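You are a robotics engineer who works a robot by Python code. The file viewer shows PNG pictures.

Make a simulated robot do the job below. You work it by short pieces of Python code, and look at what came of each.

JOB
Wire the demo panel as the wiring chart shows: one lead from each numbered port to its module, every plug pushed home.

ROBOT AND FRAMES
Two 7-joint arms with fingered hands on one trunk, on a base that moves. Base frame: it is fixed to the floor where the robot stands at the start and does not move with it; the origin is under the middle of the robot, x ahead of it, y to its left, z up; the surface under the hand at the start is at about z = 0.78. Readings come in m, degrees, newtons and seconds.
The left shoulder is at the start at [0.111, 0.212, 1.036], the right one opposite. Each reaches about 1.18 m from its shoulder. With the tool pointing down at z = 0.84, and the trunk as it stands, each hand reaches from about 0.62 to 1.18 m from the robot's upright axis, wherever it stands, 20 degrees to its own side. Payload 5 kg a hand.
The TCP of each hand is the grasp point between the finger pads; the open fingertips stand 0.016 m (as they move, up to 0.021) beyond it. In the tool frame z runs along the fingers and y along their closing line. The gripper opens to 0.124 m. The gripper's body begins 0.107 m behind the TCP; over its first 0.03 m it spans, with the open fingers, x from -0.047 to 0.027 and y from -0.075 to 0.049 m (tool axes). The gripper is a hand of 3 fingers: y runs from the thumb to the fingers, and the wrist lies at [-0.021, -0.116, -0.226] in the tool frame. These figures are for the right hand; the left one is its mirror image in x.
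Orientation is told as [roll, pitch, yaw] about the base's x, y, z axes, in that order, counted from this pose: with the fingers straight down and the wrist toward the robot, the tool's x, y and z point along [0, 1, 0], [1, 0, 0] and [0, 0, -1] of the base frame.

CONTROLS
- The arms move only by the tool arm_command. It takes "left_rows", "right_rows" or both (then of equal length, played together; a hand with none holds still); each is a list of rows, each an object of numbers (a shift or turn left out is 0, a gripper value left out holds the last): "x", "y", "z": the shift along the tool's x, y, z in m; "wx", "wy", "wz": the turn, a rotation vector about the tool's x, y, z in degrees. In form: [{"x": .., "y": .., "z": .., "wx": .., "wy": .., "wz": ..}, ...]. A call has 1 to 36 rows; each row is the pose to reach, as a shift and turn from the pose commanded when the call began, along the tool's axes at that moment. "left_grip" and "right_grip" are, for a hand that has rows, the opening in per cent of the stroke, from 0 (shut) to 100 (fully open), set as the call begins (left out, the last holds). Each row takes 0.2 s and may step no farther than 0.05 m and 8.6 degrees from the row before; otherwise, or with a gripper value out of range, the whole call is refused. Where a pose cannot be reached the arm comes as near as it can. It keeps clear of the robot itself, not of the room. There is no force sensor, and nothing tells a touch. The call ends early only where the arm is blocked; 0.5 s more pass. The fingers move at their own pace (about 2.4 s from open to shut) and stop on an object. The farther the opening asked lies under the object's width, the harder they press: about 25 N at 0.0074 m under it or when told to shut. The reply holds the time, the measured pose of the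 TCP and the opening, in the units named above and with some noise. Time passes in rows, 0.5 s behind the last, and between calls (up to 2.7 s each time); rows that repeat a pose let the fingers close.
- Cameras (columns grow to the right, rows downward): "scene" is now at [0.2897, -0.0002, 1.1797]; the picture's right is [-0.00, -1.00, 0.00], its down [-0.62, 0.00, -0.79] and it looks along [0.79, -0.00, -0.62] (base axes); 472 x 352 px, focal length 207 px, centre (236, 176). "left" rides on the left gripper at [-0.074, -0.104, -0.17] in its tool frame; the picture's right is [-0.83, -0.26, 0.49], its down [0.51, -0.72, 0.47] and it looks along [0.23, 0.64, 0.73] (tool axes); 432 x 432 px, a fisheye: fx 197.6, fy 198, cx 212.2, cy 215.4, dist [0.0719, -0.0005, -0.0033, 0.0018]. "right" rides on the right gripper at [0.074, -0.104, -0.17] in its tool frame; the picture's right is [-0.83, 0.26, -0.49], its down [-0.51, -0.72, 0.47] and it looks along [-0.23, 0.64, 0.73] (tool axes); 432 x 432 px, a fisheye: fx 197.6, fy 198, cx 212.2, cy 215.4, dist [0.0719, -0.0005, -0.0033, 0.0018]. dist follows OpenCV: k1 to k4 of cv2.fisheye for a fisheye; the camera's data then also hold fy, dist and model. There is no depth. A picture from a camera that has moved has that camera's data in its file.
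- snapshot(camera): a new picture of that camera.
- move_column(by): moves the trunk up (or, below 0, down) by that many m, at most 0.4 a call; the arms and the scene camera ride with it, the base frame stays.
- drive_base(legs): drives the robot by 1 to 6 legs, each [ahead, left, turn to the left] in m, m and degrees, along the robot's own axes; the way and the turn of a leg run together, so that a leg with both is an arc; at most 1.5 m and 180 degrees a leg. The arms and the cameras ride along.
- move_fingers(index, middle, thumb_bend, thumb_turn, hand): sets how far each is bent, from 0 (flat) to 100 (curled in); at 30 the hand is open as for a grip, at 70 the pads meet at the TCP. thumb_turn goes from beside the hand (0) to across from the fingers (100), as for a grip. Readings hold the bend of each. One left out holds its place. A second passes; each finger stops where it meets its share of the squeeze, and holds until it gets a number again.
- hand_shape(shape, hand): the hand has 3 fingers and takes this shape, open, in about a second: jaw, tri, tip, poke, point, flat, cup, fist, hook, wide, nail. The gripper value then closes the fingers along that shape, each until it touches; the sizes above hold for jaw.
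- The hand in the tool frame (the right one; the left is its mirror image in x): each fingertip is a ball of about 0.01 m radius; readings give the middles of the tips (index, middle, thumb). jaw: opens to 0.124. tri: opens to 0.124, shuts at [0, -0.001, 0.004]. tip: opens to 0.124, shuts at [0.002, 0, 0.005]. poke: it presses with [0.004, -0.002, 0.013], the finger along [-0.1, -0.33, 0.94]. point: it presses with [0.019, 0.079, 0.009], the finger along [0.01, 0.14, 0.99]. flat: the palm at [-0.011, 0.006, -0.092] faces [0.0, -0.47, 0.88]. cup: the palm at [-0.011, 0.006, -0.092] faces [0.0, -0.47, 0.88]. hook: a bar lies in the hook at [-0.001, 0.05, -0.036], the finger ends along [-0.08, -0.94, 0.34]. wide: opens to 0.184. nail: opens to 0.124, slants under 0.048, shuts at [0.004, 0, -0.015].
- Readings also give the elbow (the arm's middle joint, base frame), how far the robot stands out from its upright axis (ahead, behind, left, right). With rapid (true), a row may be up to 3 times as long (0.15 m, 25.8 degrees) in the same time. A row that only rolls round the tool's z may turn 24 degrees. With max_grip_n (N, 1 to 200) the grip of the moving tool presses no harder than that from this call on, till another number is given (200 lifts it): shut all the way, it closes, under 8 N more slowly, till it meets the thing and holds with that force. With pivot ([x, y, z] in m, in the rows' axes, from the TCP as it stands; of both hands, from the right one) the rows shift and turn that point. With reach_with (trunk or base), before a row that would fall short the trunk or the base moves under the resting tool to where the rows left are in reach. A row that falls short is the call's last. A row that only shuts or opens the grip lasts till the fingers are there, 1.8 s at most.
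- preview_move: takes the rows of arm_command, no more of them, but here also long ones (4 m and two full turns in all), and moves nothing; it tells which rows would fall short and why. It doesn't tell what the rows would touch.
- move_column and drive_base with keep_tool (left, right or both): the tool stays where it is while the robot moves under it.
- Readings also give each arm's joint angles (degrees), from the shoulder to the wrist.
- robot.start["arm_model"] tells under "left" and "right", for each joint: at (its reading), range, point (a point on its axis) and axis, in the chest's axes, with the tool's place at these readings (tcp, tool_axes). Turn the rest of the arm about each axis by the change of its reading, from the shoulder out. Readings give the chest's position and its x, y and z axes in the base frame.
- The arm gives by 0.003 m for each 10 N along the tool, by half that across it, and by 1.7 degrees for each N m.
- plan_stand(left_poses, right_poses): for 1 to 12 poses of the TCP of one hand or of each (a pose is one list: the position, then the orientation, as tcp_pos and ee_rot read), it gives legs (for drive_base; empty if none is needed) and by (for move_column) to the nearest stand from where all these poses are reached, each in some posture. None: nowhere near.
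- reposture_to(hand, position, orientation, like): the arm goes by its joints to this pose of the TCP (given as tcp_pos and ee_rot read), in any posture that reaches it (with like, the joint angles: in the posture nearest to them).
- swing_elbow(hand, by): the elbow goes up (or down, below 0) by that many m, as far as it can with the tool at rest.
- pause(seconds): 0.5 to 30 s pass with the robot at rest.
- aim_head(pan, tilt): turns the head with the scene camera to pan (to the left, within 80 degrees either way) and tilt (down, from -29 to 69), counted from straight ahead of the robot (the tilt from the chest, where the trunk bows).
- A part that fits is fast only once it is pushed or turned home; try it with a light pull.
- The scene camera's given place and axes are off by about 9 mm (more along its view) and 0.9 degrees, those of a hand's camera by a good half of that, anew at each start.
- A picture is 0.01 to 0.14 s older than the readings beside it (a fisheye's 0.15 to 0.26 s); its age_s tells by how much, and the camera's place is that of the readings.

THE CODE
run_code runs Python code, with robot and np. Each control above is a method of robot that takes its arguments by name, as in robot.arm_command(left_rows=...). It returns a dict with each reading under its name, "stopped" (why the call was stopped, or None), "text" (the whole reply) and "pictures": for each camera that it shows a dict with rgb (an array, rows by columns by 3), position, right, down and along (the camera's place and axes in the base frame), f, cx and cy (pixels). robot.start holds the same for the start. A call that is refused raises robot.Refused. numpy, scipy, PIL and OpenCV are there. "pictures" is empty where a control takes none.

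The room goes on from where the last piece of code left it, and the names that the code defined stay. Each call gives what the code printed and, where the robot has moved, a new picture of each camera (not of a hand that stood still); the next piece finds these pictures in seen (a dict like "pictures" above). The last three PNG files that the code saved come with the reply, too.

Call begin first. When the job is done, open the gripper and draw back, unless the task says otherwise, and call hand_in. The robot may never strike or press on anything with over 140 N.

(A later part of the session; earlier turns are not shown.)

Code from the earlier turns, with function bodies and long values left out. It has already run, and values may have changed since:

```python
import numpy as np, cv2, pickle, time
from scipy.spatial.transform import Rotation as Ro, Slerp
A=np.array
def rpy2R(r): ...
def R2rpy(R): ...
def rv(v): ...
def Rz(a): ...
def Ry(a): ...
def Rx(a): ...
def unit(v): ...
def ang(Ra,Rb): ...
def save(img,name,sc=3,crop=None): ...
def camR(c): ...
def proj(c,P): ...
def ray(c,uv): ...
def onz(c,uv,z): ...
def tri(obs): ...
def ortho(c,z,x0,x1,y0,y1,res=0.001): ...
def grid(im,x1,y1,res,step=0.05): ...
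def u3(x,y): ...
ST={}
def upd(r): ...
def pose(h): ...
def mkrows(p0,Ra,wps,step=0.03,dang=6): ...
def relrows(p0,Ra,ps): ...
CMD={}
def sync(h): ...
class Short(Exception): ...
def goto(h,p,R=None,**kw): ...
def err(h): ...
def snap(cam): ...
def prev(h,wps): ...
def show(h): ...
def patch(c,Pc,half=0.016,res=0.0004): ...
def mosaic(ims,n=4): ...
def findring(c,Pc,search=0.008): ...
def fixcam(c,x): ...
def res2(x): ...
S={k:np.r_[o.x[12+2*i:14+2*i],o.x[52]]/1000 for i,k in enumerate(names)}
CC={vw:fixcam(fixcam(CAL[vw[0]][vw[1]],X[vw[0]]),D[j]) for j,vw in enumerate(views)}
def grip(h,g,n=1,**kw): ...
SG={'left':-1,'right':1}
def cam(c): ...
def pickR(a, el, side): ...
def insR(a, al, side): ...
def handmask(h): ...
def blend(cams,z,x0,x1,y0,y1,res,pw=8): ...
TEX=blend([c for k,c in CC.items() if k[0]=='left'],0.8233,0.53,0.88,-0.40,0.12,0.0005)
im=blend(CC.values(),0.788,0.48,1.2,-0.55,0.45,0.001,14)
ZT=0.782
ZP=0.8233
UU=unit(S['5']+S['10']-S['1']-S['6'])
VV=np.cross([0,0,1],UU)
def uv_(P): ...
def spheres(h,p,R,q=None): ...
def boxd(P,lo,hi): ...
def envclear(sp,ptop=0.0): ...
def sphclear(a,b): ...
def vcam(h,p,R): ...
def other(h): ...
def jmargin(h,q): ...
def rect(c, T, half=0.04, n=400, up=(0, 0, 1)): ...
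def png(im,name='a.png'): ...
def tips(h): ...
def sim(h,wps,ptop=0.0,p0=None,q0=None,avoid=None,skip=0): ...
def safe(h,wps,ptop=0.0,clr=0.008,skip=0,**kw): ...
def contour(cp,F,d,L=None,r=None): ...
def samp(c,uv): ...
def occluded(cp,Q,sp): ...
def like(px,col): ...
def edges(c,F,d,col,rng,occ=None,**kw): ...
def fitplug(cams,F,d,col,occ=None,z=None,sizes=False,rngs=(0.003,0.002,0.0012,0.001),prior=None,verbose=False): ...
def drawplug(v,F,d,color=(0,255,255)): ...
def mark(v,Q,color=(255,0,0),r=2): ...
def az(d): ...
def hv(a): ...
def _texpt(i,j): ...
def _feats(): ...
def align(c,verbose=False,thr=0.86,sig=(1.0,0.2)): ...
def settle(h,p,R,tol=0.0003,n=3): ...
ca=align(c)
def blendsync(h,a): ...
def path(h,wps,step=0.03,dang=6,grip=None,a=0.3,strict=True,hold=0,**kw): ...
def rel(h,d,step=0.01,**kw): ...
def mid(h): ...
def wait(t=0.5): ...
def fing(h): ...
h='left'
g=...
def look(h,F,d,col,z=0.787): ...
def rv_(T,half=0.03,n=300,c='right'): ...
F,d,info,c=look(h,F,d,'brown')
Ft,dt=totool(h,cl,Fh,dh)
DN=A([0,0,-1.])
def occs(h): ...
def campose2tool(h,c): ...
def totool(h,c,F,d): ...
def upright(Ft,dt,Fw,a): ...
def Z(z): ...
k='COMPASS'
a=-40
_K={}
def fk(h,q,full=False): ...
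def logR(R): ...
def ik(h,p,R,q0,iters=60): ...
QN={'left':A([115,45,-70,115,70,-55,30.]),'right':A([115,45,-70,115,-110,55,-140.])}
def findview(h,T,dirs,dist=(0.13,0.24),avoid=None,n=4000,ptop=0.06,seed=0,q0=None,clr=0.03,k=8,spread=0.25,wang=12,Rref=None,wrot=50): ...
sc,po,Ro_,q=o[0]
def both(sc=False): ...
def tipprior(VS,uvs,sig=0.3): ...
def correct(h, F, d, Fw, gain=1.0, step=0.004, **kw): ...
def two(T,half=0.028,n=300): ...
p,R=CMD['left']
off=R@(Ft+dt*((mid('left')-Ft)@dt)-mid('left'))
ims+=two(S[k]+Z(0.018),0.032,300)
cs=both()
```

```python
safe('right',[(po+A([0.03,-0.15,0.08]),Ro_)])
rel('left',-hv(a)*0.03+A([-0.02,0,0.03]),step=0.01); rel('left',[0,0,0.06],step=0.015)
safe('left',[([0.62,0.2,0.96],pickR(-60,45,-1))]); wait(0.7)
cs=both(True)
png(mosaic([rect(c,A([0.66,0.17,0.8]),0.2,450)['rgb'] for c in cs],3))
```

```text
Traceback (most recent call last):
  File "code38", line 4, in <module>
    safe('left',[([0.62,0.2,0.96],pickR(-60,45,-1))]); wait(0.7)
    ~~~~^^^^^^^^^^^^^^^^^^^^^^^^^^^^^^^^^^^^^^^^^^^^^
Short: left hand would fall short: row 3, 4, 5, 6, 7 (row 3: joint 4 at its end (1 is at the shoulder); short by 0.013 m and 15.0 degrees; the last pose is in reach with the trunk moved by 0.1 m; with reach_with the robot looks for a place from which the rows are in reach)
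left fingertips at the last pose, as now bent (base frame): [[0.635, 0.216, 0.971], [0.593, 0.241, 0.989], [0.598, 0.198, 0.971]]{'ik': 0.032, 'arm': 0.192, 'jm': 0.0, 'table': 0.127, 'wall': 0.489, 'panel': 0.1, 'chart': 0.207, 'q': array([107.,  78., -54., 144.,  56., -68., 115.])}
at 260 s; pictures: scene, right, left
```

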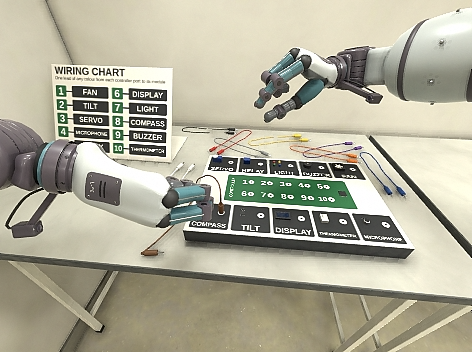

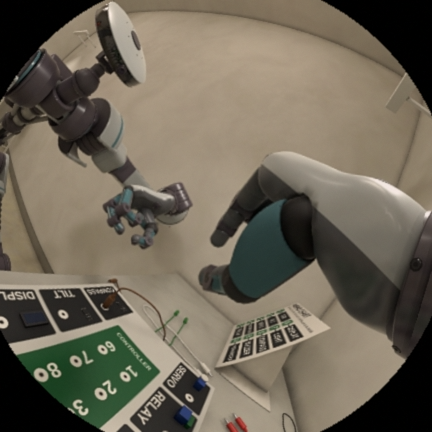

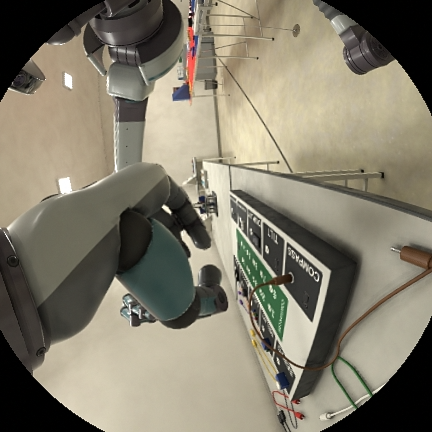

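```python
safe('left',[([0.68,0.12,0.97],pose('left')[1]),([0.76,0.1,0.97],rpy2R([-15,-10,-10]))]); wait(0.7)
cs=both(True)
png(mosaic([rect(c,A([0.66,0.17,0.8]),0.2,450)['rgb'] for c in (cs[0],cs[2])],2))
```

```text
at 267 s; pictures: scene, left, a.png
```

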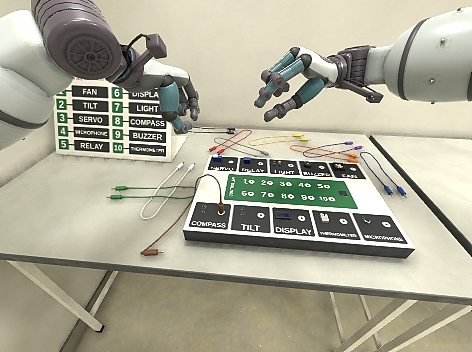

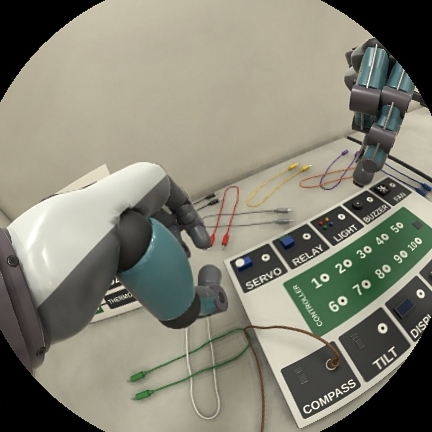

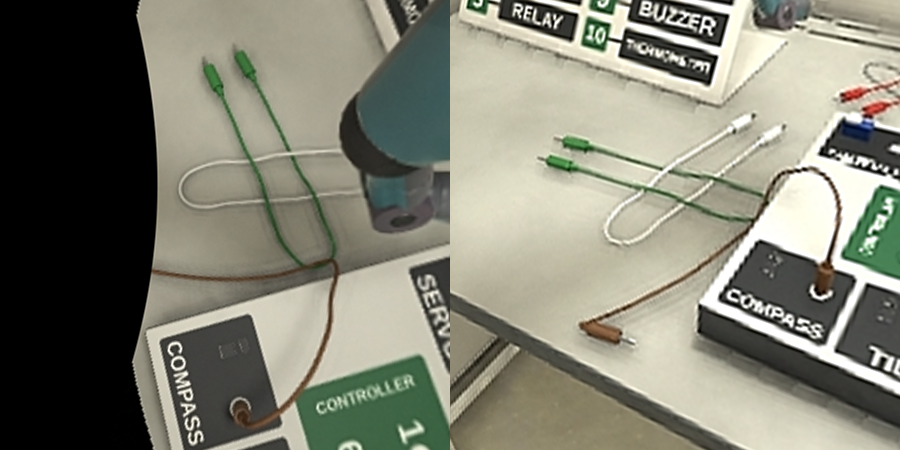

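```python
lib12=r'''
HS=A([[5,14,-15,10],[5,26,-17,9.5],[5,37,-18,12],[5,47,-31,10],[5,56,-44,13],[5,50,-68,12],
      [3,-15,-16,11],[3,-29,-20,11],[-2,-43,-24,13],[8,-43,-24,13],[2,-46,-44,13],[0,-48,-64,16],
      [-15,4,-38,11.5],[-15,20,-40,10],[-16,36,-42,13],[-13,-4,-56,10],[-17,42,-68,12],
      [-5,30,-95,28],[0,-40,-95,25],[-10,-15,-125,40],[-15,-60,-165,40],[77,-112,-180,20],[55,-118,-200,12],[30,-115,-210,20],[-21,-116,-226,50]])/1000.
def spheres(h,p,R,q=None):
    s=HS.copy(); s[:,0]*=SG[h]; out=np.c_[s[:,:3]@R.T+p,s[:,3]]
    if q is not None:
        e=fk(h,q,True)[2][3]; w=out[-1,:3]
        out=np.r_[out,[np.r_[w+(e-w)*t,r] for t,r in((0.2,0.045),(0.4,0.06),(0.6,0.068),(0.8,0.068),(1,0.07))]]
    return out
DONE={'COMPASS':'brown'}
COMP=dict(SERVO=0.026,RELAY=0.018,LIGHT=0.011,BUZZER=0.011,FAN=0.018,COMPASS=0.003,TILT=0.003,DISPLAY=0.006,THERMOMETER=0.009,MICROPHONE=0.009)
def posts(skip=None):
    o=[]
    for k in DONE:
        if k!=skip: o+=[np.r_[S[k]+Z(z),r] for z,r in((0.006,0.007),(0.014,0.007),(0.021,0.007),(0.031,0.004))]
    for k,hh in COMP.items():
        for du in(-0.055,-0.04): o.append(np.r_[S[k]+UU*du+VV*0.003+Z(hh-0.012),0.012])
    return A(o)
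SKIP=[None]
def envclear(sp,ptop=0.0):
    P=sp[:,:3]; u,v=uv_(P); Q=np.c_[u,v,P[:,2]]; po=posts(SKIP[0])
    d={'table':P[:,2]-ZT,'wall':0.403-v,'panel':boxd(Q,[-0.24,-0.17,0],[0.225,0.125,ZP+ptop]),'chart':np.minimum(boxd(P,[0.875,0.205,0],[1.07,0.6,1.04]),boxd(P,[0.875,0.185,0],[1.07,0.6,0.79])),
       'posts':(np.linalg.norm(P[:,None]-po[None,:,:3],axis=-1)-po[None,:,3]).min(1)}
    return {k:x-sp[:,3] for k,x in d.items()}
def MNh(h): return A([0.003*SG[h],-0.0005,-0.0155])
def pickpose(h,F,a,el,side,s=0.015,z=0.7925):
    R=pickR(a,el,side); G=A(F)-hv(a)*s; G[2]=z; return G-R@MNh(h),R
def bestq(h,p,R):
    best=None
    for q0 in (QN[h],ST[h+'_joint angles'],QN[h]+A([0,0,0,0,0,0,90]),QN[h]+A([0,0,0,0,0,0,-90 if h=='left' else 200])):
        q,e=ik(h,p,R,np.clip(q0,_K[h][7][:,0],_K[h][7][:,1]),40)
        if e<1e-3 and (best is None or jmargin(h,q)>jmargin(h,best)): best=q
    return best
def envs(h,p,R,q=None):
    return {k:round(float(x.min())*1000) for k,x in envclear(spheres(h,p,R,q)[[i for i in range(len(HS)+(5 if q is not None else 0)) if i not in(0,6)]]).items()}
'''
open('lib12.py','w').write(lib12); exec(lib12)
PG={'white':[(0.862,0.171,-22),(0.858,0.131,-18)],'green':[(0.741,0.335,92),(0.705,0.333,92)],'red':[(0.949,0.084,147),(0.929,0.056,147)],'gray':[(0.923,-0.121,-133),(0.894,-0.100,-128)],'black':[(1.127,-0.003,-93),(1.094,0.002,-93)],'yellow':[(1.069,-0.277,-90),(1.032,-0.297,-90)],'purple':[(1.008,-0.466,-82),(0.975,-0.483,-65)],'orange':[(0.909,-0.434,-112),(0.876,-0.421,-112)],'blue':[(0.716,-0.441,178),(0.716,-0.478,178)]}
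for col,L in PG.items():
    for x,y,a_ in L:
        out=[]
        for hh in('left','right'):
            for mode,el in(('A',50),('B',42),('A',90),('B',90)):
                p,R=pickpose(hh,[x,y,0.787],a_,el,SG[hh]*(1 if mode=='A' else -1)); q=bestq(hh,p,R)
                if q is None: continue
                e=envs(hh,p,R,q); e.pop('table'); kk=min(e,key=e.get); out.append('%s%s%d j%d %s %d'%(hh[0],mode,el,jmargin(hh,q),kk,e[kk]))
        print(col,(x,y),' | '.join(out))
```

```text
white (0.862, 0.171) lA50 j21 chart 1 | lB42 j47 chart 1 | lA90 j6 chart -9 | lB90 j25 chart -87 | rA50 j1 chart 0 | rB42 j15 chart 4 | rA90 j0 chart -73 | rB90 j4 chart -19
white (0.858, 0.131) lA50 j14 panel -1 | lB42 j43 panel -10 | lA90 j3 panel -4 | lB90 j30 chart -77 | rA50 j1 panel -11 | rB42 j13 panel -1 | rA90 j0 chart -50 | rB90 j10 panel -11
green (0.741, 0.335) lA50 j6 chart -13 | lB42 j12 panel 28 | lA90 j2 chart -33 | lB90 j25 chart 64 | rA50 j22 chart 63 | rB42 j19 chart -25 | rA90 j19 posts 53
green (0.705, 0.333) lA50 j5 chart 11 | lB42 j9 panel 23 | lA90 j2 chart 3 | lB90 j20 chart 100 | rA50 j19 posts 75 | rB42 j23 chart 4 | rA90 j19 chart 100 | rB90 j0 chart 5
red (0.949, 0.084) lB90 j17 panel 57 | rA90 j10 posts 6
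red (0.929, 0.056) lA90 j14 chart -12 | lB90 j15 panel 41 | rA50 j19 posts 44 | rA90 j8 panel 3
gray (0.923, -0.121) lA50 j37 chart 25 | lA90 j40 panel 37 | rB42 j3 panel 41 | rB90 j27 panel 34
gray (0.894, -0.1) lA50 j45 panel 6 | lA90 j45 panel 3 | rB42 j10 panel 7 | rA90 j6 panel -7 | rB90 j27 panel 2
black (1.127, -0.003) lA50 j19 wall -58 | lA90 j15 wall -59
black (1.094, 0.002) lA50 j39 chart -45 | lA90 j31 wall -26 | rB90 j27 wall -26
yellow (1.069, -0.277) lA50 j16 wall -27 | rB42 j25 wall -26 | rB90 j20 wall -28
yellow (1.032, -0.297) lA50 j20 wall 8 | rB42 j24 wall 9 | rB90 j24 wall 7
purple (1.008, -0.466) rB42 j17 wall 22 | rB90 j0 wall 17
purple (0.975, -0.483) rA50 j5 wall 29 | rB42 j4 panel 4 | rB90 j13 wall 59
orange (0.909, -0.434) lA50 j12 posts 25 | rB42 j20 panel 27 | rB90 j40 panel 43
orange (0.876, -0.421) lA50 j18 panel 13 | lA90 j6 panel 10 | rB42 j16 panel 5 | rA90 j0 panel -2 | rB90 j39 panel 9
blue (0.716, -0.441) lA90 j10 panel 9 | rA50 j0 panel -3 | rB42 j0 panel 2 | rA90 j31 panel -2 | rB90 j2 panel 9
blue (0.716, -0.478) lA90 j4 panel 43 | rA50 j0 panel 33 | rB42 j0 panel 38 | rA90 j29 panel 35 | rB90 j4 panel 43
at 267 s; pictures: none, as the robot has not moved
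```

```python
c0=CC[('right',0)]; print(onz(c0,u3(1000,1000),0.782),onz(c0,u3(1000,1115),0.782),onz(c0,u3(1110,1010),0.782))
c6=CC[('left',6)]; c7=CC[('left',7)]
print('robot toy top',tri([(c6,A([319.,67])),(c0,u3(1190,1050))]), onz(c6,A([321.,124]),0.782), onz(c6,A([300.,110]),0.782))
lib13=r'''
_env0=envclear
def envclear(sp,ptop=0.0):
    d=_env0(sp,ptop); d['toy']=boxd(sp[:,:3],[0.45,-1.6,0],[1.1,-0.80,1.08])-sp[:,3]; return d
KEYS=('arm','table','wall','panel','chart','posts','toy')
def okpath(h,wps,ptop=0.0,clr=0.008,skip=0):
    o=sim(h,wps,ptop,skip=skip)
    if min(o[k] for k in KEYS)<clr: return False,o
    t=prev(h,[w[:2] for w in wps])['text']
    if 'every row is in reach' not in t: o['t']=t[:260]; return False,o
    return True,o
def safe(h,wps,ptop=0.0,clr=0.008,skip=0,**kw):
    wps=[(A(w[0],float),rpy2R(w[1]) if np.shape(w[1])==(3,) else w[1],*w[2:]) for w in wps]
    ok,o=okpath(h,wps,ptop,clr,skip)
    if not ok: raise Short(str(o))
    return path(h,wps,**kw)
def slerp(Ra,Rb,t): return Ra@Ro.from_rotvec(t*Ro.from_matrix(Ra.T@Rb).as_rotvec()).as_matrix()
def travel(h,p,R,ptop=0.07,clr=0.012,z=None,n=80,go=True,spread=0.09,**kw):
    """free-air move; both ends must be clear; tries via points"""
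    p=A(p,float); R=rpy2R(R) if np.shape(R)==(3,) else R; p0,Ra=pose(h); rng=np.random.default_rng(1)
    C=[[(p,R)]]; zz=max(p0[2],p[2]) if z is None else z
    up=lambda q,dz=0:np.r_[q[:2],zz+dz]
    C+=[[(up(p0),Ra),(up(p),R),(p,R)],[(up(p0),Ra),(up(p),Ra),(up(p),R),(p,R)],[(up(p0),Ra),(up(p0),R),(up(p),R),(p,R)]]
    C+=[[(up((p0+p)/2,dz),slerp(Ra,R,0.5)),(p,R)] for dz in(0.04,0.08)]
    for i in range(n):
        t=rng.uniform(0.3,0.7); s_=(0.3+i/n); q=p0+(p-p0)*t+rng.normal(0,spread,3)*s_; q[2]=zz+abs(rng.normal(0,spread*0.7))*s_
        C.append([(q,rv(rng.normal(0,20*s_,3))@slerp(Ra,R,rng.uniform(0.1,0.9))),(p,R)])
    first=None
    for w in C:
        o=sim(h,w,ptop); first=first or o
        if o['ik']>0.002 or min(o[k] for k in KEYS)<clr: continue
        ok,o=okpath(h,w,ptop,clr)
        if ok: return path(h,w,**kw) if go else w
        first=o
    raise Short('no way %s'%first)
PARK={'right':(A([0.70,-0.42,1.10]),rpy2R([20,-15,10])),'left':(A([0.68,0.25,1.10]),rpy2R([-20,-15,-10]))}
def park(h): travel(h,*PARK[h])
def top(c,T,half=0.08,n=400,z=0.787):
    res=2*half/n; im=ortho(c,z,T[0]-half,T[0]+half,T[1]-half,T[1]+half,res)[:n,:n]; return np.ascontiguousarray(im),(T[0]+half,T[1]+half,res)
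def topmark(im,g,F,d,color=(0,255,255)):
    n=np.cross(d,[0,0,1])*0.006; Q=A([F+n,F+n-d*0.025,F-n-d*0.025,F-n,F,F+d*0.014,F]); q=np.c_[(g[1]-Q[:,1]),(g[0]-Q[:,0])]/g[2]
    cv2.polylines(im,[(q*8).astype(np.int32)],True,color,1,cv2.LINE_AA,3)
def findplug(c,F,a,col,wide=0.004):
    best=None; d=hv(a); n=np.cross(d,[0,0,1])
    for du,dv,da in [(0,0,0),(wide,0,0),(-wide,0,0),(0,wide,0),(0,-wide,0),(0,0,12),(0,0,-12)]:
        F0=np.r_[A(F)[:2],0.787]+d*du+n*dv; d0=hv(a+da); F0=F0+(d0-d)*0.012
        F1,d1,info=fitplug([c],F0,d0,col,z=0.787,rngs=(0.004,0.0025,0.0015,0.001))
        sc=info[0][0]-(info[0][2] or 1)*10
        if best is None or sc>best[0]: best=(sc,F1,d1,info)
        if info[0][0]>=42 and info[0][2]<0.25: break
    return best[1:]
def lookpose(h,F,a,el,side,up=0.06,off=0.04):
    p,R=pickpose(h,np.r_[A(F)[:2],0.787],a,el,side); return p+Z(up)+R[:,1]*off,R
'''
open('lib13.py','w').write(lib13); exec(lib13)
park('right'); show('right')
h='left'; grip(h,16,max_grip_n=200)
p,R=lookpose(h,(0.895,-0.42),-112,50,-1,up=0.075,off=0.03); travel(h,p+Z(0.07),R); safe(h,[(p,R)]); wait(0.7); show(h)
c=cam(snap(h)); ca=align(c); print(ca['al'],ca['position']-c['position'])
im,g=top(c,(0.94,-0.42),0.13,520)
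for col in('orange','purple'):
    for x,y,a_ in PG[col]:
        F,d,info=findplug(c,(x,y),a_,col); print(col,F,round(az(d),1),info); topmark(im,g,F,d)
png(grid(im,*g))
```

```text
[ 0.7283 -0.9592  0.782 ] [ 0.5801 -0.9739  0.782 ] [ 0.7749 -1.3586  0.782 ]
robot toy top (array([ 0.6315, -0.9113,  1.0373]), [0.13, 0.17]) [ 0.6547 -0.9486  0.782 ] [ 0.7897 -1.2866  0.782 ]
Traceback (most recent call last):
  File "code41", line 60, in <module>
    park('right'); show('right')
    ~~~~^^^^^^^^^
Short: no way {'ik': 0.196, 'arm': 0.183, 'jm': 0.0, 'table': 0.202, 'wall': 0.245, 'panel': 0.11, 'chart': 0.329, 'posts': 0.185, 'toy': 0.146, 'q': array([ 169.,   85., -104.,  108.,  -74.,   58., -161.])}
at 267 s; pictures: none, as the robot has not moved
```

```python
lib14=r'''
QN={'left':A([115,45,-70,115,70,-55,30.]),'right':A([115,45,-70,115,70,-55,30.])}
def allq(h,p,R):
    out=[]; rg=_K[h][7]; qc=A(ST[h+'_joint angles'])
    for q0 in (qc,QN[h],QN[h]+A([0,0,0,0,0,0,90]),QN[h]+A([0,0,0,0,30,0,-110]),A([115,45,-70,115,-110,55,-140.]),A([115,45,-70,115,-90,45,110.]),A([115,45,-70,115,60,40,0.])):
        q,e=ik(h,p,R,np.clip(q0,rg[:,0],rg[:,1]),40)
        if e<1e-3: out.append(q)
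    return out
def bestq(h,p,R):
    o=allq(h,p,R); return max(o,key=lambda q:min(jmargin(h,q),25)-abs(q-QN[h]).max()/30) if o else None
def jcheck(h,q0,q1,ptop):
    av=spheres(other(h),*pose(other(h)),ST[other(h)+'_joint angles']); out={'arm':9}
    for t in np.linspace(0,1,25):
        q=q0+(q1-q0)*t; sp=spheres(h,*fk(h,q),q); out['arm']=min(out['arm'],sphclear(sp,av))
        for k,x in envclear(sp,ptop).items(): out[k]=min(out.get(k,9),x.min())
    return {k:round(float(v),3) for k,v in out.items()}
def repost(h,p,R,q=None,ptop=0.08,clr=0.03):
    p=A(p,float); R=rpy2R(R) if np.shape(R)==(3,) else R
    q=bestq(h,p,R) if q is None else q; o=jcheck(h,A(ST[h+'_joint angles']),q,ptop)
    if min(o.values())<clr: raise Short('repost %s'%o)
    r=upd(robot.reposture_to(hand=h,position=[float(x) for x in p],orientation=[float(x) for x in R2rpy(R)],like=[float(x) for x in q])); CMD[h]=(p,R)
    if r['stopped']: print('STOPPED',r['stopped']); sync(h)
    return r
'''
open('lib14.py','w').write(lib14); exec(lib14)
show('right')
p,R=PARK['right']
for q in allq('right',p,R): print(q.round(0),jcheck('right',A(ST['right_joint angles']),q,0.08))
```

```text
right [0.7146, -0.0652, 1.0299] [-14.7, -50.7, 126.9] w 0.023 q [152.9, 41.7, -123.1, 85.0, -158.9, -79.5, -113.1] elb [0.462, -0.5073, 1.1773] chest [0.0943, 0.0002, 1.0503]
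[ 170.   84. -105.  108.  -74.   58. -161.] {'arm': 0.156, 'table': 0.215, 'wall': 0.187, 'panel': 0.093, 'chart': 0.295, 'posts': 0.179, 'toy': 0.154}
[122.  83. -53. 108. 102. -64.  21.] {'arm': 0.156, 'table': 0.196, 'wall': 0.148, 'panel': 0.093, 'chart': 0.304, 'posts': 0.179, 'toy': 0.131}
[127.  84. -59. 108. 103. -63.  21.] {'arm': 0.157, 'table': 0.202, 'wall': 0.149, 'panel': 0.093, 'chart': 0.304, 'posts': 0.179, 'toy': 0.132}
[126.  84. -58. 108. 102. -63.  21.] {'arm': 0.157, 'table': 0.201, 'wall': 0.149, 'panel': 0.093, 'chart': 0.304, 'posts': 0.179, 'toy': 0.132}
[ 122.   84.  -54.  108.  -78.   64. -159.] {'arm': 0.147, 'table': 0.197, 'wall': 0.177, 'panel': 0.093, 'chart': 0.282, 'posts': 0.179, 'toy': 0.131}
[115.  83. -46. 108. 101. -65.  21.] {'arm': 0.155, 'table': 0.186, 'wall': 0.147, 'panel': 0.093, 'chart': 0.304, 'posts': 0.179, 'toy': 0.13}
at 267 s; pictures: none, as the robot has not moved
```

```python
PARK['right']=(A([0.70,-0.38,1.08]),rpy2R([10,-10,10]))
try:
    repost('right',*PARK['right'])
except robot.Refused as e:
    print('refused',e); raise
show('right'); print(err('right'))
h='left'; grip(h,16,max_grip_n=200)
p,R=lookpose(h,(0.895,-0.42),-112,50,-1,up=0.075,off=0.03)
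print(sim(h,[(p+Z(0.07),R),(p,R)]))
```

```text
right [0.699, -0.3801, 1.0803] [10.0, -9.9, 10.1] w 0.023 q [146.9, 79.8, -80.4, 113.1, 92.2, -67.8, 28.9] elb [0.2227, -0.6759, 1.0878] chest [0.0932, -0.0005, 1.0548]
(array([-1. , -0.1,  0.3]), np.float64(0.14))
{'ik': 0.0, 'arm': 0.076, 'jm': 9.642, 'table': 0.075, 'wall': 0.091, 'panel': 0.067, 'chart': 0.109, 'posts': 0.047, 'toy': 0.357, 'q': array([116., -13., -62.,  40.,  74., -49.,  35.])}
at 274 s; pictures: scene, right
```

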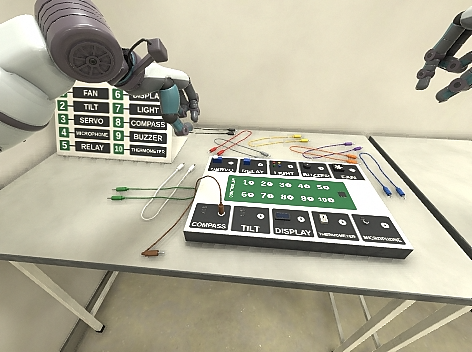

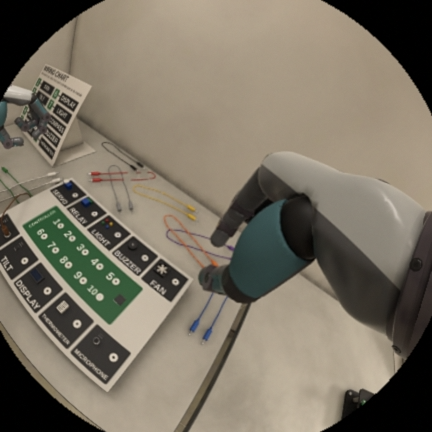

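```python
travel(h,p+Z(0.06),R); safe(h,[(p,R)]); wait(0.7); show(h)
c=cam(snap(h)); ca=align(c); print(ca['al'],ca['position']-c['position'])
im,g=top(c,(0.94,-0.42),0.13,520); FP={}
for col in('orange','purple'):
    for i,(x,y,a_) in enumerate(PG[col]):
        F,d,info=findplug(c,(x,y),a_,col); print(col,F,round(az(d),1),info); topmark(im,g,F,d); FP[col,i]=(F,az(d))
png(grid(im,*g))
```

```text
left [0.9271, -0.4258, 0.853] [-40.0, 0.1, -21.9] w 0.0194 q [123.8, -10.9, -83.0, 40.1, 95.3, -40.8, 36.1] elb [0.5715, 0.0884, 1.0037] chest [0.095, -0.0003, 1.0523]
(1, None, array([0., 0., 0., 0., 0., 0.])) [0. 0. 0.]
orange [ 0.9124 -0.4376  0.787 ] -123.7 [(8, 8, 0.04)]
orange [ 0.8756 -0.4193  0.787 ] -114.3 [(44, 44, 0.26)]
purple [ 1.0046 -0.4633  0.787 ] -90.8 [(23, 23, 0.17)]
purple [ 0.9735 -0.4809  0.787 ] -71.3 [(43, 43, 0.25)]
at 281 s; pictures: scene, left, a.png
```

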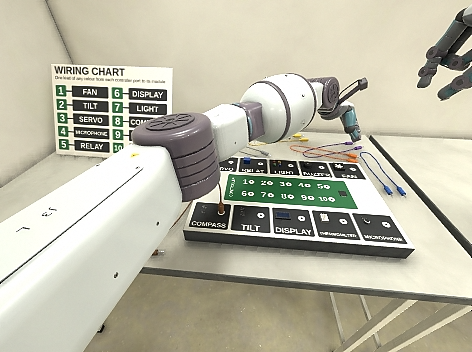

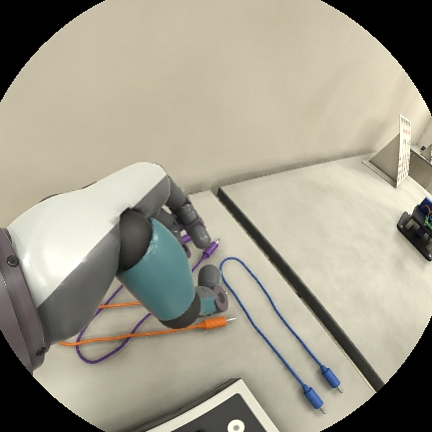

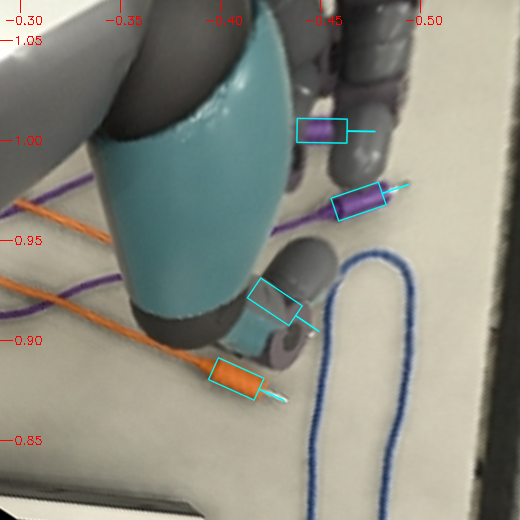

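```python
lib15=r'''
def lookpose(h,F,a,el,side,up=0.055,back=0.05,off=0.015):
    p,R=pickpose(h,np.r_[A(F)[:2],0.787],a,el,side); return p+Z(up)+R[:,1]*off-hv(a)*back,R
def ownview(h,half=0.035,n=300):
    p,R=pose(h); return rect(cam(snap(h)),p+R@MNh(h),half,n,up=-R[:,2])
def down(h,F,a,el,side,s=0.015,press=0.0015,g=16):
    p,R=pickpose(h,F,a,el,side,s)
    path(h,[(p+Z(0.035),R)],step=0.015,grip=g,max_grip_n=200); path(h,[(p+Z(0.012),R)],step=0.01)
    blendsync(h,0.4); path(h,[(p-Z(press),R)],step=0.004,a=0,hold=1)
    print('down',err(h)[0].round(1),fing(h),tips(h)[[0,2],2])
def closelift(h,f=5,lift=0.04):
    grip(h,0,max_grip_n=f); print('shut',err(h)[0].round(1),fing(h),tips(h)[[0,2],2])
    rel(h,Z(0.012),step=0.004); rel(h,Z(lift-0.012),step=0.008); wait(0.5); print('lift',fing(h))
    t=A(ST[h+'_fingertips']); return np.linalg.norm(t[0]-t[2])>0.0225
def inhand(h,col,dt0,cams=None,s=0.015,Ft0=None,rngs=(0.004,0.0025,0.0015,0.001)):
    """plug pose in the tool frame from the own camera, with a prior from the fingertips"""
    c=cam(snap(h)) if cams is None else cams[0]; pt,Rt=campose2tool(h,c); m=mid(h); dt0=unit(dt0); e=unit(A([0,0,1.])-dt0*dt0[2]); y=np.cross(dt0,e)
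    def pr(F,d):
        f=Rt.T@(F-pt)-m; dd=Rt.T@d; q=f-dd*(f@dd)
        return A([(q@e-0.0063)/0.001,q@y/0.0012,(dd-dt0)@e/0.05,(dd-dt0)@y/0.12])
    best=None
    for ds in(0,-0.003,0.003):
        F0=m+e*0.0063+dt0*(s+ds) if Ft0 is None else Ft0+dt0*ds
        F,d,info=fitplug([c] if cams is None else cams,pt+Rt@F0,Rt@dt0,col,occ=occs(h),prior=pr,rngs=rngs)
        sc=sum(i[0] for i in info)
        if best is None or sc>best[0]: best=(sc,F,d,info)
    _,F,d,info=best; Ft,dt=totool(h,c,F,d)
    v=rect(c,F-d*0.008,0.03,300,up=-d); drawplug(v,F,d)
    print('inhand',(Ft*1000).round(1),dt.round(3),'ang %.1f s %.1f'%(np.degrees(np.arccos(dt[2])),(Ft-m)@dt*1000),info)
    return Ft,dt,v
'''
open('lib15.py','w').write(lib15); exec(lib15)
F,a=FP['orange',0+1]; el=50; side=-1
safe(h,[lookpose(h,F,a,el,side)]); wait(0.7); c=cam(snap(h))
im,g=top(c,(0.90,-0.42),0.06,300)
for i,(x,y,a_) in enumerate(PG['orange']):
    F,d,info=findplug(c,(x,y),a_,'orange'); print(F,round(az(d),1),info); topmark(im,g,F,d); FP['orange',i]=(F,az(d))
F,a=FP['orange',1]
down(h,F,a,el,side); ims=[im,ownview(h)['rgb']]
grip(h,28); print(err(h)[0],fing(h),tips(h)[[0,2],2]); ims.append(ownview(h)['rgb'])
grip(h,16); print(err(h)[0],fing(h),tips(h)[[0,2],2]); ims.append(ownview(h)['rgb'])
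png(mosaic(ims,4))
```

```text
[ 0.9096 -0.4346  0.787 ] -115.4 [(44, 44, 0.28)]
[ 0.8758 -0.4205  0.787 ] -114.7 [(44, 44, 0.24)]
down [0.8 0.3 6.5] w 20.1 I [ -4.9  18.9 -14.9] T [ -3.  -20.6 -16.7] [0.7985 0.7981]
[-0.6294 -0.7458  6.1021] w 38.7 I [ -3.5  30.2 -16. ] T [ -2.4 -27.9 -17.2] [0.7983 0.7975]
[0.4706 0.0542 6.1021] w 17.4 I [ -4.8  20.6 -13.5] T [ -2.8 -19.9 -16.9] [0.7971 0.7978]
at 290 s; pictures: scene, left, a.png
```

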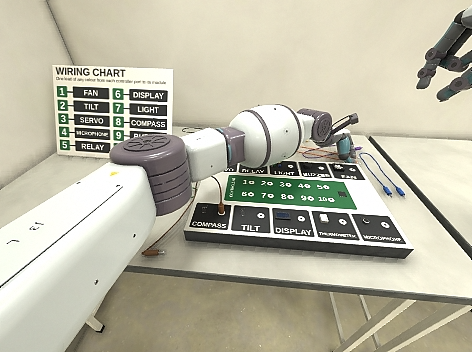

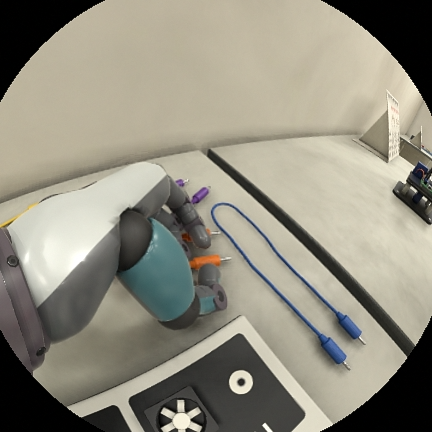

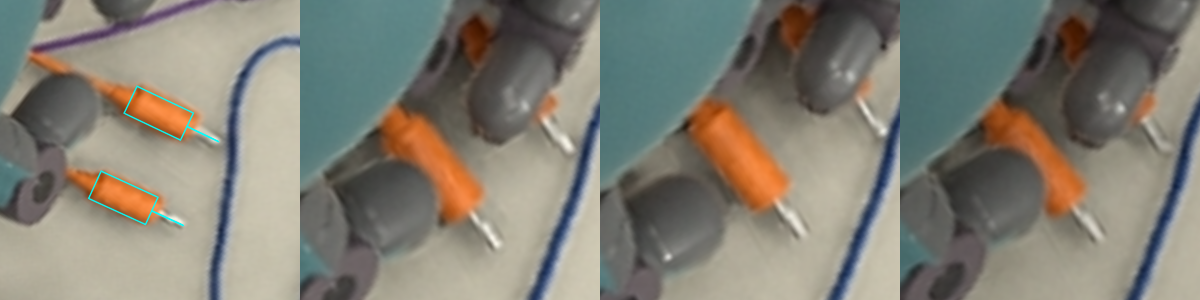

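```python
lib16=r'''
def shape(h,s,g=16):
    if ST[h+'_shape']!=s: upd(robot.hand_shape(shape=s,hand=h))
    grip(h,g,max_grip_n=200)
def MTh(h): return A([0.001*SG[h],-0.0007,0.004])
def spread(h,F,a,el,side,sgn,by=0.03,s=0.013,hi=0.075):
    """tips on both sides of plug F; the finger on tool side sgn*y pushes outward"""
    R=pickR(a,el,side); G=A(F)-hv(a)*s; G[2]=0.7942; p=G-R@MTh(h)-R[:,1]*sgn*0.0015
    path(h,[(p+Z(hi),R)],step=0.015); shape(h,'tip',15)
    path(h,[(p+Z(0.015),R)],step=0.015); path(h,[(p,R)],step=0.005,hold=1); print('spread',err(h)[0].round(1),tips(h)[[0,2],2])
    for i in(1,2,3): rel(h,R[:,1]*sgn*by/6,step=by/12,grip=15+by*i/3/0.00124)
    rel(h,Z(0.02),step=0.007); rel(h,Z(hi-0.02),step=0.02); shape(h,'nail',16)
'''
open('lib16.py','w').write(lib16); exec(lib16)
rel(h,Z(0.03),step=0.008)
spread(h,F,a,el,side,+1)
safe(h,[lookpose(h,F,a,el,side)]); wait(0.7); c=cam(snap(h))
im,g=top(c,(0.91,-0.42),0.07,350)
F,d,info=findplug(c,F,a,'orange'); a=az(d); print(F,round(az(d),1),info); topmark(im,g,F,d)
png(im)
```

```text
spread [-0.6 -1.2 -0.4] [0.7946 0.795 ]
[ 0.8759 -0.4197  0.787 ] -114.8 [(44, 44, 0.24)]
at 309 s; pictures: scene, left, a.png
```

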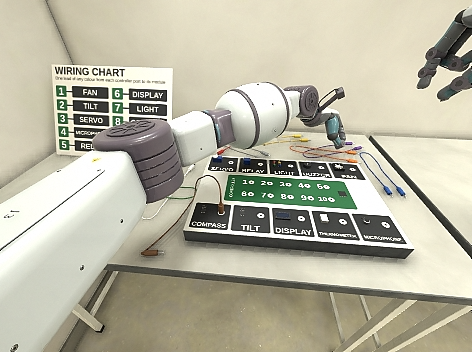

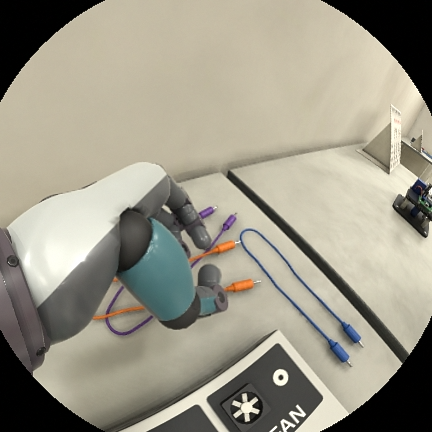

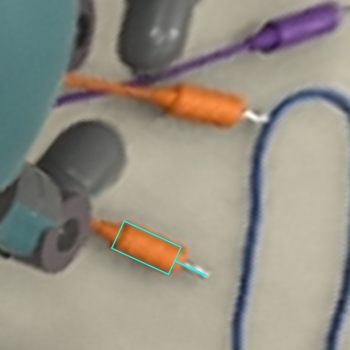

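```python
down(h,F,a,el,side); ok=closelift(h); print(ok)
dt0=A([side*np.sin(np.radians(el+2)),0,np.cos(np.radians(el+2))])
Ft,dt,v=inhand(h,'orange',dt0); png(v['rgb'])
```

```text
down [-1.8  0.6  0.6] w 18.1 I [ -4.5  20.2 -14.8] T [ -2.8 -20.9 -17.5] [0.792 0.793]
shut [-1.7  0.9  0.7] w 7.3 I [ -5.5  11.  -14.5] T [ -3.2 -16.6 -16.2] [0.7925 0.7924]
lift w 4.4 I [ -5.4  11.4 -14.7] T [ -3.7 -15.4 -15.9]
True
inhand [-11.8  -1.9  -0.6] [-0.763 -0.118  0.636] ang 50.5 s 14.9 [(26, 26, 0.3)]
at 316 s; pictures: scene, left, a.png
```

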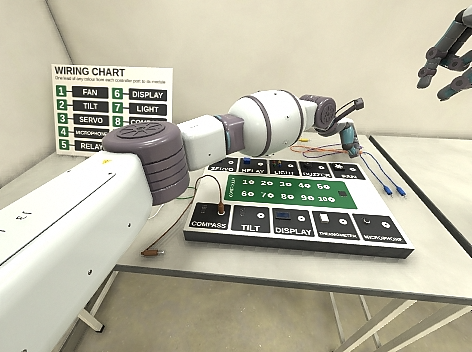

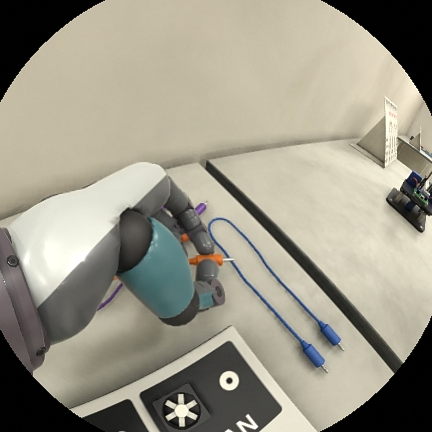

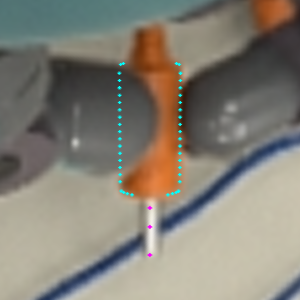

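```python
lib17=r'''
TEXB=cv2.GaussianBlur(TEX,(0,0),0.6)
def ringfix(c,k,search=0.005):
    n=200; half=0.02; v=rect(c,S[k],half,n); g=np.stack(np.meshgrid(np.arange(n),np.arange(n)),-1).astype(float)
    Q=onz(v,g,ZP); t=cv2.remap(TEXB,((0.12-Q[...,1])/0.0005).astype(np.float32),((0.88-Q[...,0])/0.0005).astype(np.float32),cv2.INTER_LINEAR)
    w=c['position']-S[k]; Ln=np.linalg.norm(w); se=w[2]/Ln; ppm=n/2/half
    t=cv2.GaussianBlur(t[...,2].astype(np.float32),(0,0),0.5*Ln/c['f']*ppm)
    hx=int(0.0095*ppm); hy=int((0.0085*se+0.0012)*ppm); m=int(search*ppm); c0=n//2
    tt=t[c0-hy:c0+hy,c0-hx:c0+hx]; im=v['rgb'].astype(np.float32).mean(-1)[c0-hy-m:c0+hy+m,c0-hx-m:c0+hx+m]
    r=cv2.matchTemplate(im,tt,cv2.TM_CCOEFF_NORMED); i,j=np.unravel_index(r.argmax(),r.shape)
    d=dict(c); d['rf']=(round(float(r[i,j]),2),round((j-m)/ppm*1000,1),round((i-m)/ppm*1000,1))
    if r[i,j]<0.7: return d
    d['position']=c['position']-(v['right']*(j-m)+v['down']*(i-m))/ppm; return d
def hoverplan(h,k,Ft,dt,a,oaz=None,oel=42,hv_=0.023,dist=(0.14,0.25)):
    SKIP[0]=k; p,R=upright(Ft,dt,S[k]+Z(hv_),a); q=bestq(h,p,R); ph,_=upright(Ft,dt,S[k],a)
    print('home clearance',envs(h,ph+hv(a)*0.006,R,q),'q',q.round(0))
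    av=np.r_[spheres(h,ph,R,q),spheres(h,p+Z(0.03),R,q)]; o_=other(h)
    if oaz is None: oaz=a+45*SG[h]
    V=findview(o_,S[k]+Z(0.012),hv(oaz)+Z(np.tan(np.radians(oel))),avoid=av,ptop=0.07,q0=QN[o_],dist=dist,Rref=PARK[o_][1],wrot=150,k=12,n=6000,clr=0.025)
    return p,R,V
def observe(o_,V,T):
    for sc,p,R,q in V:
        try:
            travel(o_,p,R,ptop=0.06,n=25); w=vcam(o_,p,R)['position']-T
            print('observer az %.0f el %.0f d %.3f'%(az(w),np.degrees(np.arcsin(w[2]/np.linalg.norm(w))),np.linalg.norm(w))); return p,R
        except Short as e: last=e
    raise last
def measure(h,k,col,Ft,dt,ring=True,Fw=None,n=400,keep=None):
    wait(0.6); cs=[cam(snap(h)),align(cam(snap(other(h))))]
    ca=align(cs[0]); 
    if ca['al'][0]>=12: cs[0]=ca
    pt,Rt=campose2tool(h,cs[0])
    if ring: cs=[ringfix(c,k) for c in cs]
    elif keep is not None: cs[0]=dict(cam(snap(h))); cs[0]['position']=cs[0]['position']+keep
    pt,Rt=campose2tool(h,cs[0]); d0=Rt@dt; F0=pt+Rt@Ft if Fw is None else Fw
    oc=occs(h); oc[:,:3]+=pt-pose(h)[0]
    F,d,info=fitplug(cs,F0,d0,col,occ=oc,prior=lambda F,d:np.r_[(d-d0)/0.04,(F-F0)/0.003])
    print('F',((F-S[k])*1000).round(1),'tip',((F+d*0.014-S[k])*1000).round(1),'d',d.round(3),info,[(c.get('al',[0])[0],c.get('rf')) for c in cs])
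    VS=[rect(c,S[k]+Z(0.016),0.028,n) for c in cs]
    for v in VS: drawplug(v,F,d); mark(v,S[k],r=1.5)
    return F,d,cs,VS
'''
open('lib17.py','w').write(lib17); exec(lib17)
k='5'; a=-50; col='orange'
p,R,V=hoverplan(h,k,Ft,dt,a); print(len(V))
rel(h,Z(0.07),step=0.015)
travel(h,p+Z(0.075),R,ptop=0.06,step=0.02); print(fing(h))
safe(h,[(p+Z(0.025),R)],step=0.015)
po,Rob=observe('right',V,S[k])
path(h,[(p,R)],step=0.008)
F,d,cs,VS=measure(h,k,col,Ft,dt); png(mosaic([v['rgb'] for v in VS],2))
```

```text
home clearance {'table': 41, 'wall': 365, 'panel': 0, 'chart': 196, 'posts': 46, 'toy': 518} q [110.  22. -72. 102.  97. -43. -82.]
12
w 4.3 I [ -5.4  11.4 -14.7] T [ -2.8 -14.9 -17. ]
observer az -96 el 43 d 0.214
F [-0.1  1.5 22.6] tip [-1.5  1.7  8.7] d [-0.099  0.013 -0.995] [(20, 20, 0.18), (29, 30, 0.24)] [(63, (0.96, np.float64(0.2), np.float64(-0.2))), (43, (0.97, np.float64(0.0), np.float64(-0.2)))]
at 331 s; pictures: scene, right, left, a.png
```

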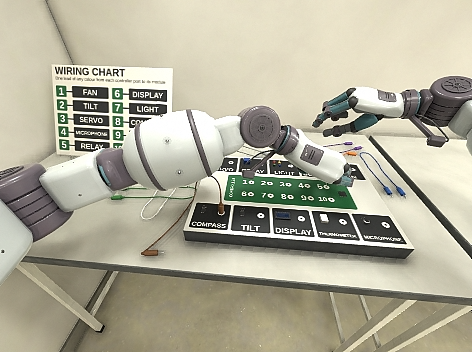

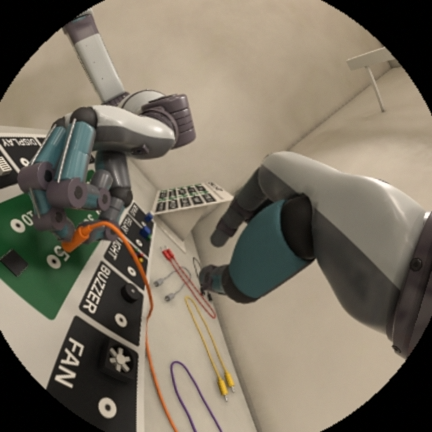

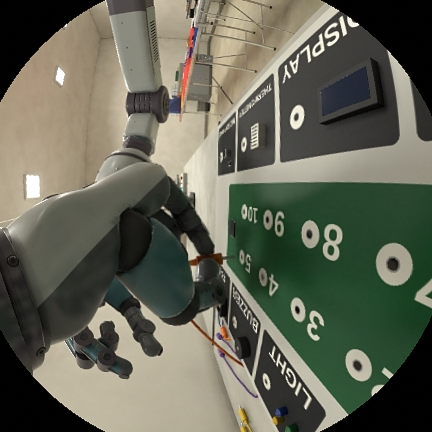

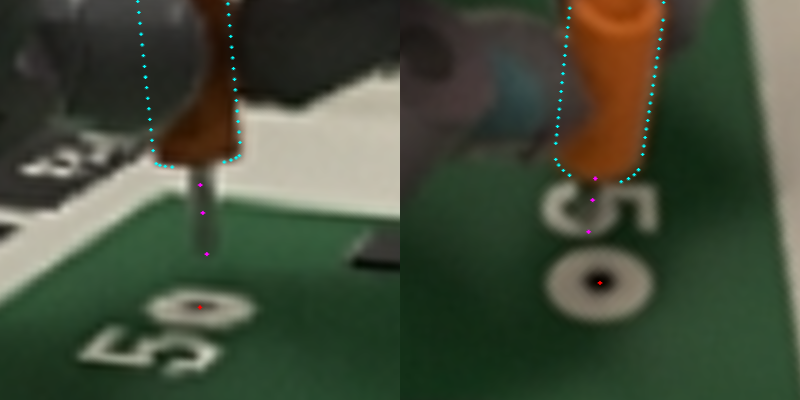

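```python
lib18=r'''
def servo(h,k,col,Ft,dt,F,d,cs,n=2,z=0.021,tol=0.0005):
    VS=None
    for i in range(n):
        Ft,dt=totool(h,cs[0],F,d); correct(h,F,d,S[k]+Z(z))
        F,d,cs,VS=measure(h,k,col,Ft,dt,n=300)
        if np.linalg.norm((F+d*0.014-S[k])[:2])<tol and np.linalg.norm(d[:2])<0.035: break
    Ft,dt=totool(h,cs[0],F,d); return Ft,dt,F,d,cs,VS
def peek(h,k,cs,n=300,half=0.028,z=0.016):
    """pictures with the pose corrections of the last measurement"""
    wait(0.5); out=[]
    for c0 in cs:
        c=cam(snap(c0['name']))
        if c0['name']==h:
            ca=align(c)
            if ca['al'][0]>=12: c=ca
            else:
                raw=cam(dict(c0,**{kk:c0['raw'][kk] for kk in c0['raw']})) if 'raw' in c0 else None
                if raw is not None: c['position']=c['position']+c0['position']-raw['position']
        else:
            c.update({kk:c0[kk] for kk in('position','right','down','along')})
        out.append(c)
    return out,[rect(c,S[k]+Z(z),half,n) for c in out]
_snap0=snap
def snap(n):
    c=_snap0(n); c['raw']={kk:c[kk].copy() for kk in('position','right','down','along')}; return c
def gapfit(h,k,col,cs2,VS,z0):
    best=None
    for z in z0:
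        def pr(F,d):
            t=F+d*(F[2]-ZP)/-d[2]; return np.r_[(t-S[k])[:2]/0.0015,d[:2]/0.06]
        F,d,info=fitplug(cs2,S[k]+Z(z),DN,col,occ=occs(h),prior=pr,rngs=(0.002,0.0015,0.001))
        # count the end-face samples that agree
        sc=0
        for c in cs2:
            e,nn,s_,w=edges(c,F,d,col,0.001,occs(h)); r=((proj(c,contour(c['position'],F,d)[0])-e)*nn).sum(1); sc+=(w[32:]*(abs(r[32:])<0.6)).sum()+0.2*(w[:32]*(abs(r[:32])<0.6)).sum()
        if best is None or sc>best[0]: best=(sc,F,d,info)
    sc,F,d,info=best; print('gap',((F-S[k])*1000).round(1),d.round(3),round(sc,1),info)
    for v in VS: drawplug(v,F,d)
    return F,d
def enter(h,k,col,F,d,cs):
    t=F+d*0.014; dxy=S[k]-t; dxy[2]=0
    rel(h,dxy-Z(F[2]-ZP-0.016),step=0.003); rel(h,-Z(0.0085),step=0.0015)
    cs2,VS=peek(h,k,cs); F,d=gapfit(h,k,col,cs2,VS,(0.008,0.011,0.014)); print(fing(h)); return F,d,cs2,VS
'''
open('lib18.py','w').write(lib18); exec(lib18)
Ft,dt,F,d,cs,VS=servo(h,k,col,Ft,dt,F,d,cs)
F,d,cs2,VS2=enter(h,k,col,F,d,cs)
png(mosaic([v['rgb'] for v in VS+VS2],4))
```

```text
F [-0.9 -0.  21. ] tip [-0.9 -0.1  7. ] d [-0.005 -0.006 -1.   ] [(21, 21, 0.24), (29, 32, 0.3)] [(64, (0.95, np.float64(0.2), np.float64(-0.2))), (39, (0.95, np.float64(0.0), np.float64(0.0)))]
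F [ 0.7 -0.4 20.6] tip [ 0.7 -0.1  6.6] d [ 0.     0.022 -1.   ] [(19, 19, 0.23), (32, 32, 0.2)] [(64, (0.93, np.float64(0.4), np.float64(0.0))), (39, (0.97, np.float64(0.0), np.float64(0.0)))]
gap [-0.3 -0.5 10.9] [ 0.021  0.039 -0.999] 22.3 [(17, 17, 0.15), (35, 37, 0.29)]
w 4.3 I [ -5.4  11.4 -14.7] T [ -2.8 -14.9 -17. ]
at 336 s; pictures: scene, left, a.png
```

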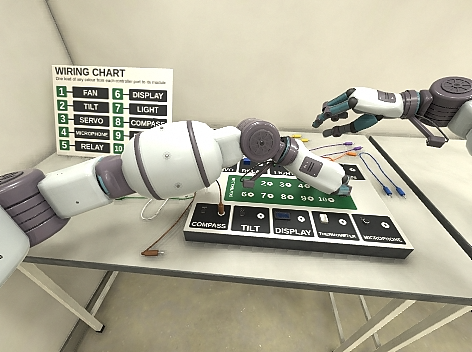

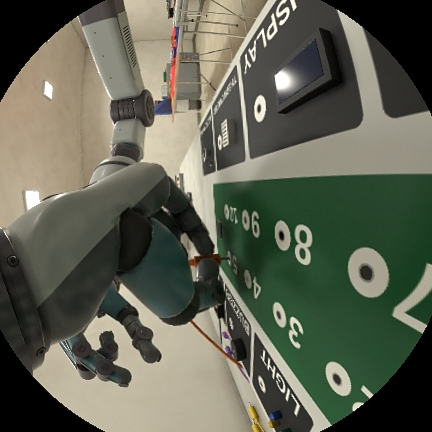

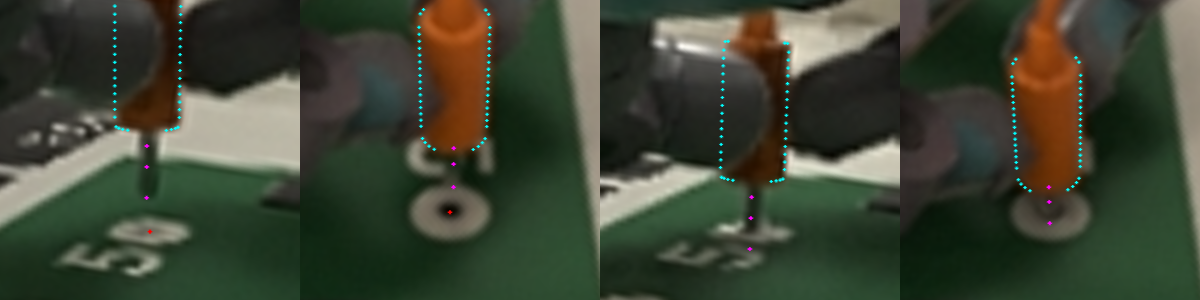

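```python
grip(h,0,max_grip_n=10); print(fing(h))
rel(h,-Z(0.004),step=0.0015)
cs2,VS2=peek(h,k,cs); F,d=gapfit(h,k,col,cs2,VS2,(0.006,0.008,0.011)); print(fing(h),err(h))
png(mosaic([v['rgb'] for v in VS2],2))
```

```text
w 3.7 I [ -5.4  11.4 -14.7] T [ -3.5 -14.5 -15.5]
gap [ 0.2 -0.7  7.3] [ 0.027  0.06  -0.998] 20.6 [(16, 17, 0.22), (31, 33, 0.27)]
w 3.3 I [ -5.4  11.4 -14.7] T [ -3.5 -14.5 -15.5] (array([-0.6368, -0.5426,  1.3258]), np.float64(0.26))
at 339 s; pictures: scene, left, a.png
```

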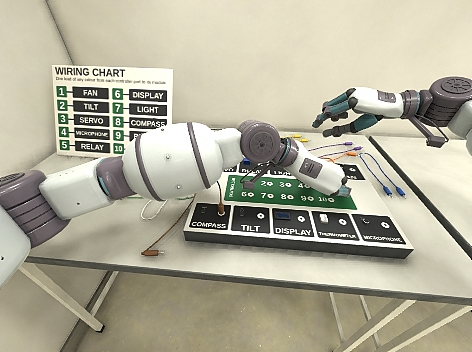

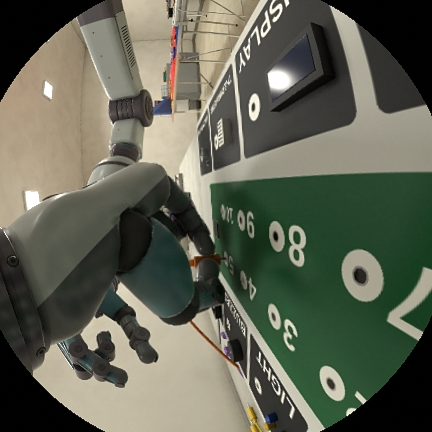

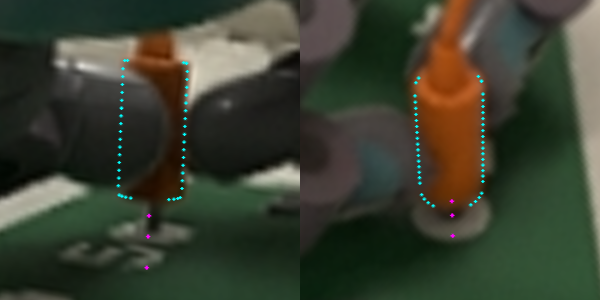

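```python
lib19=r'''
def seat(h,k,col,F,cs,cs2,over=0.008,s=0.019):
    pt,Rt=campose2tool(h,cs2[0]); m=pt+Rt@mid(h); gap=F[2]-ZP
    grip(h,12); dv=S[k]+Z(gap+s)-m
    rel(h,Z(dv[2]),step=0.004); rel(h,[dv[0],dv[1],0],step=0.003)
    grip(h,0,max_grip_n=15); t=A(ST[h+'_fingertips']); print('regrip',fing(h),dv.round(4))
    if np.linalg.norm(t[0]-t[2])<0.0225: raise Short('regrip empty')
    grip(h,0,max_grip_n=25)
    rel(h,-Z(gap+over),step=0.0015,hold=2); print('pushed',err(h)[0].round(1),fing(h))
    rel(h,Z(0.004),step=0.002)
    cs3,VS=peek(h,k,cs); F,d=gapfit(h,k,col,cs3,VS,(0.0,0.0025,0.005)); return F,d,cs3,VS
def release(h,a,back=0.03,up=0.09,pull=True):
    if pull: grip(h,0,max_grip_n=3); rel(h,Z(0.004),step=0.002)
    grip(h,14,max_grip_n=200); rel(h,Z(0.008),step=0.004); rel(h,-hv(a)*back+Z(back*0.8),step=0.008); rel(h,-hv(a)*0.015+Z(up),step=0.015)
'''
open('lib19.py','w').write(lib19); exec(lib19)
F,d,cs3,VS3=seat(h,k,col,F,cs,cs2)
png(mosaic([v['rgb'] for v in VS3],2))
```

```text
regrip w 7.4 I [ -5.6  12.1 -15.3] T [ -2.5 -14.1 -16.6] [ 0.0045 -0.0048  0.0064]
pushed [-1.4  2.   2.9] w 4.5 I [ -8.7  12.3 -13.6] T [  1.2 -12.  -18.2]
gap [ 0.2 -2.2  5.7] [ 0.044  0.071 -0.996] 17.8 [(16, 17, 0.21), (33, 33, 0.27)]
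at 348 s; pictures: scene, left, a.png
```

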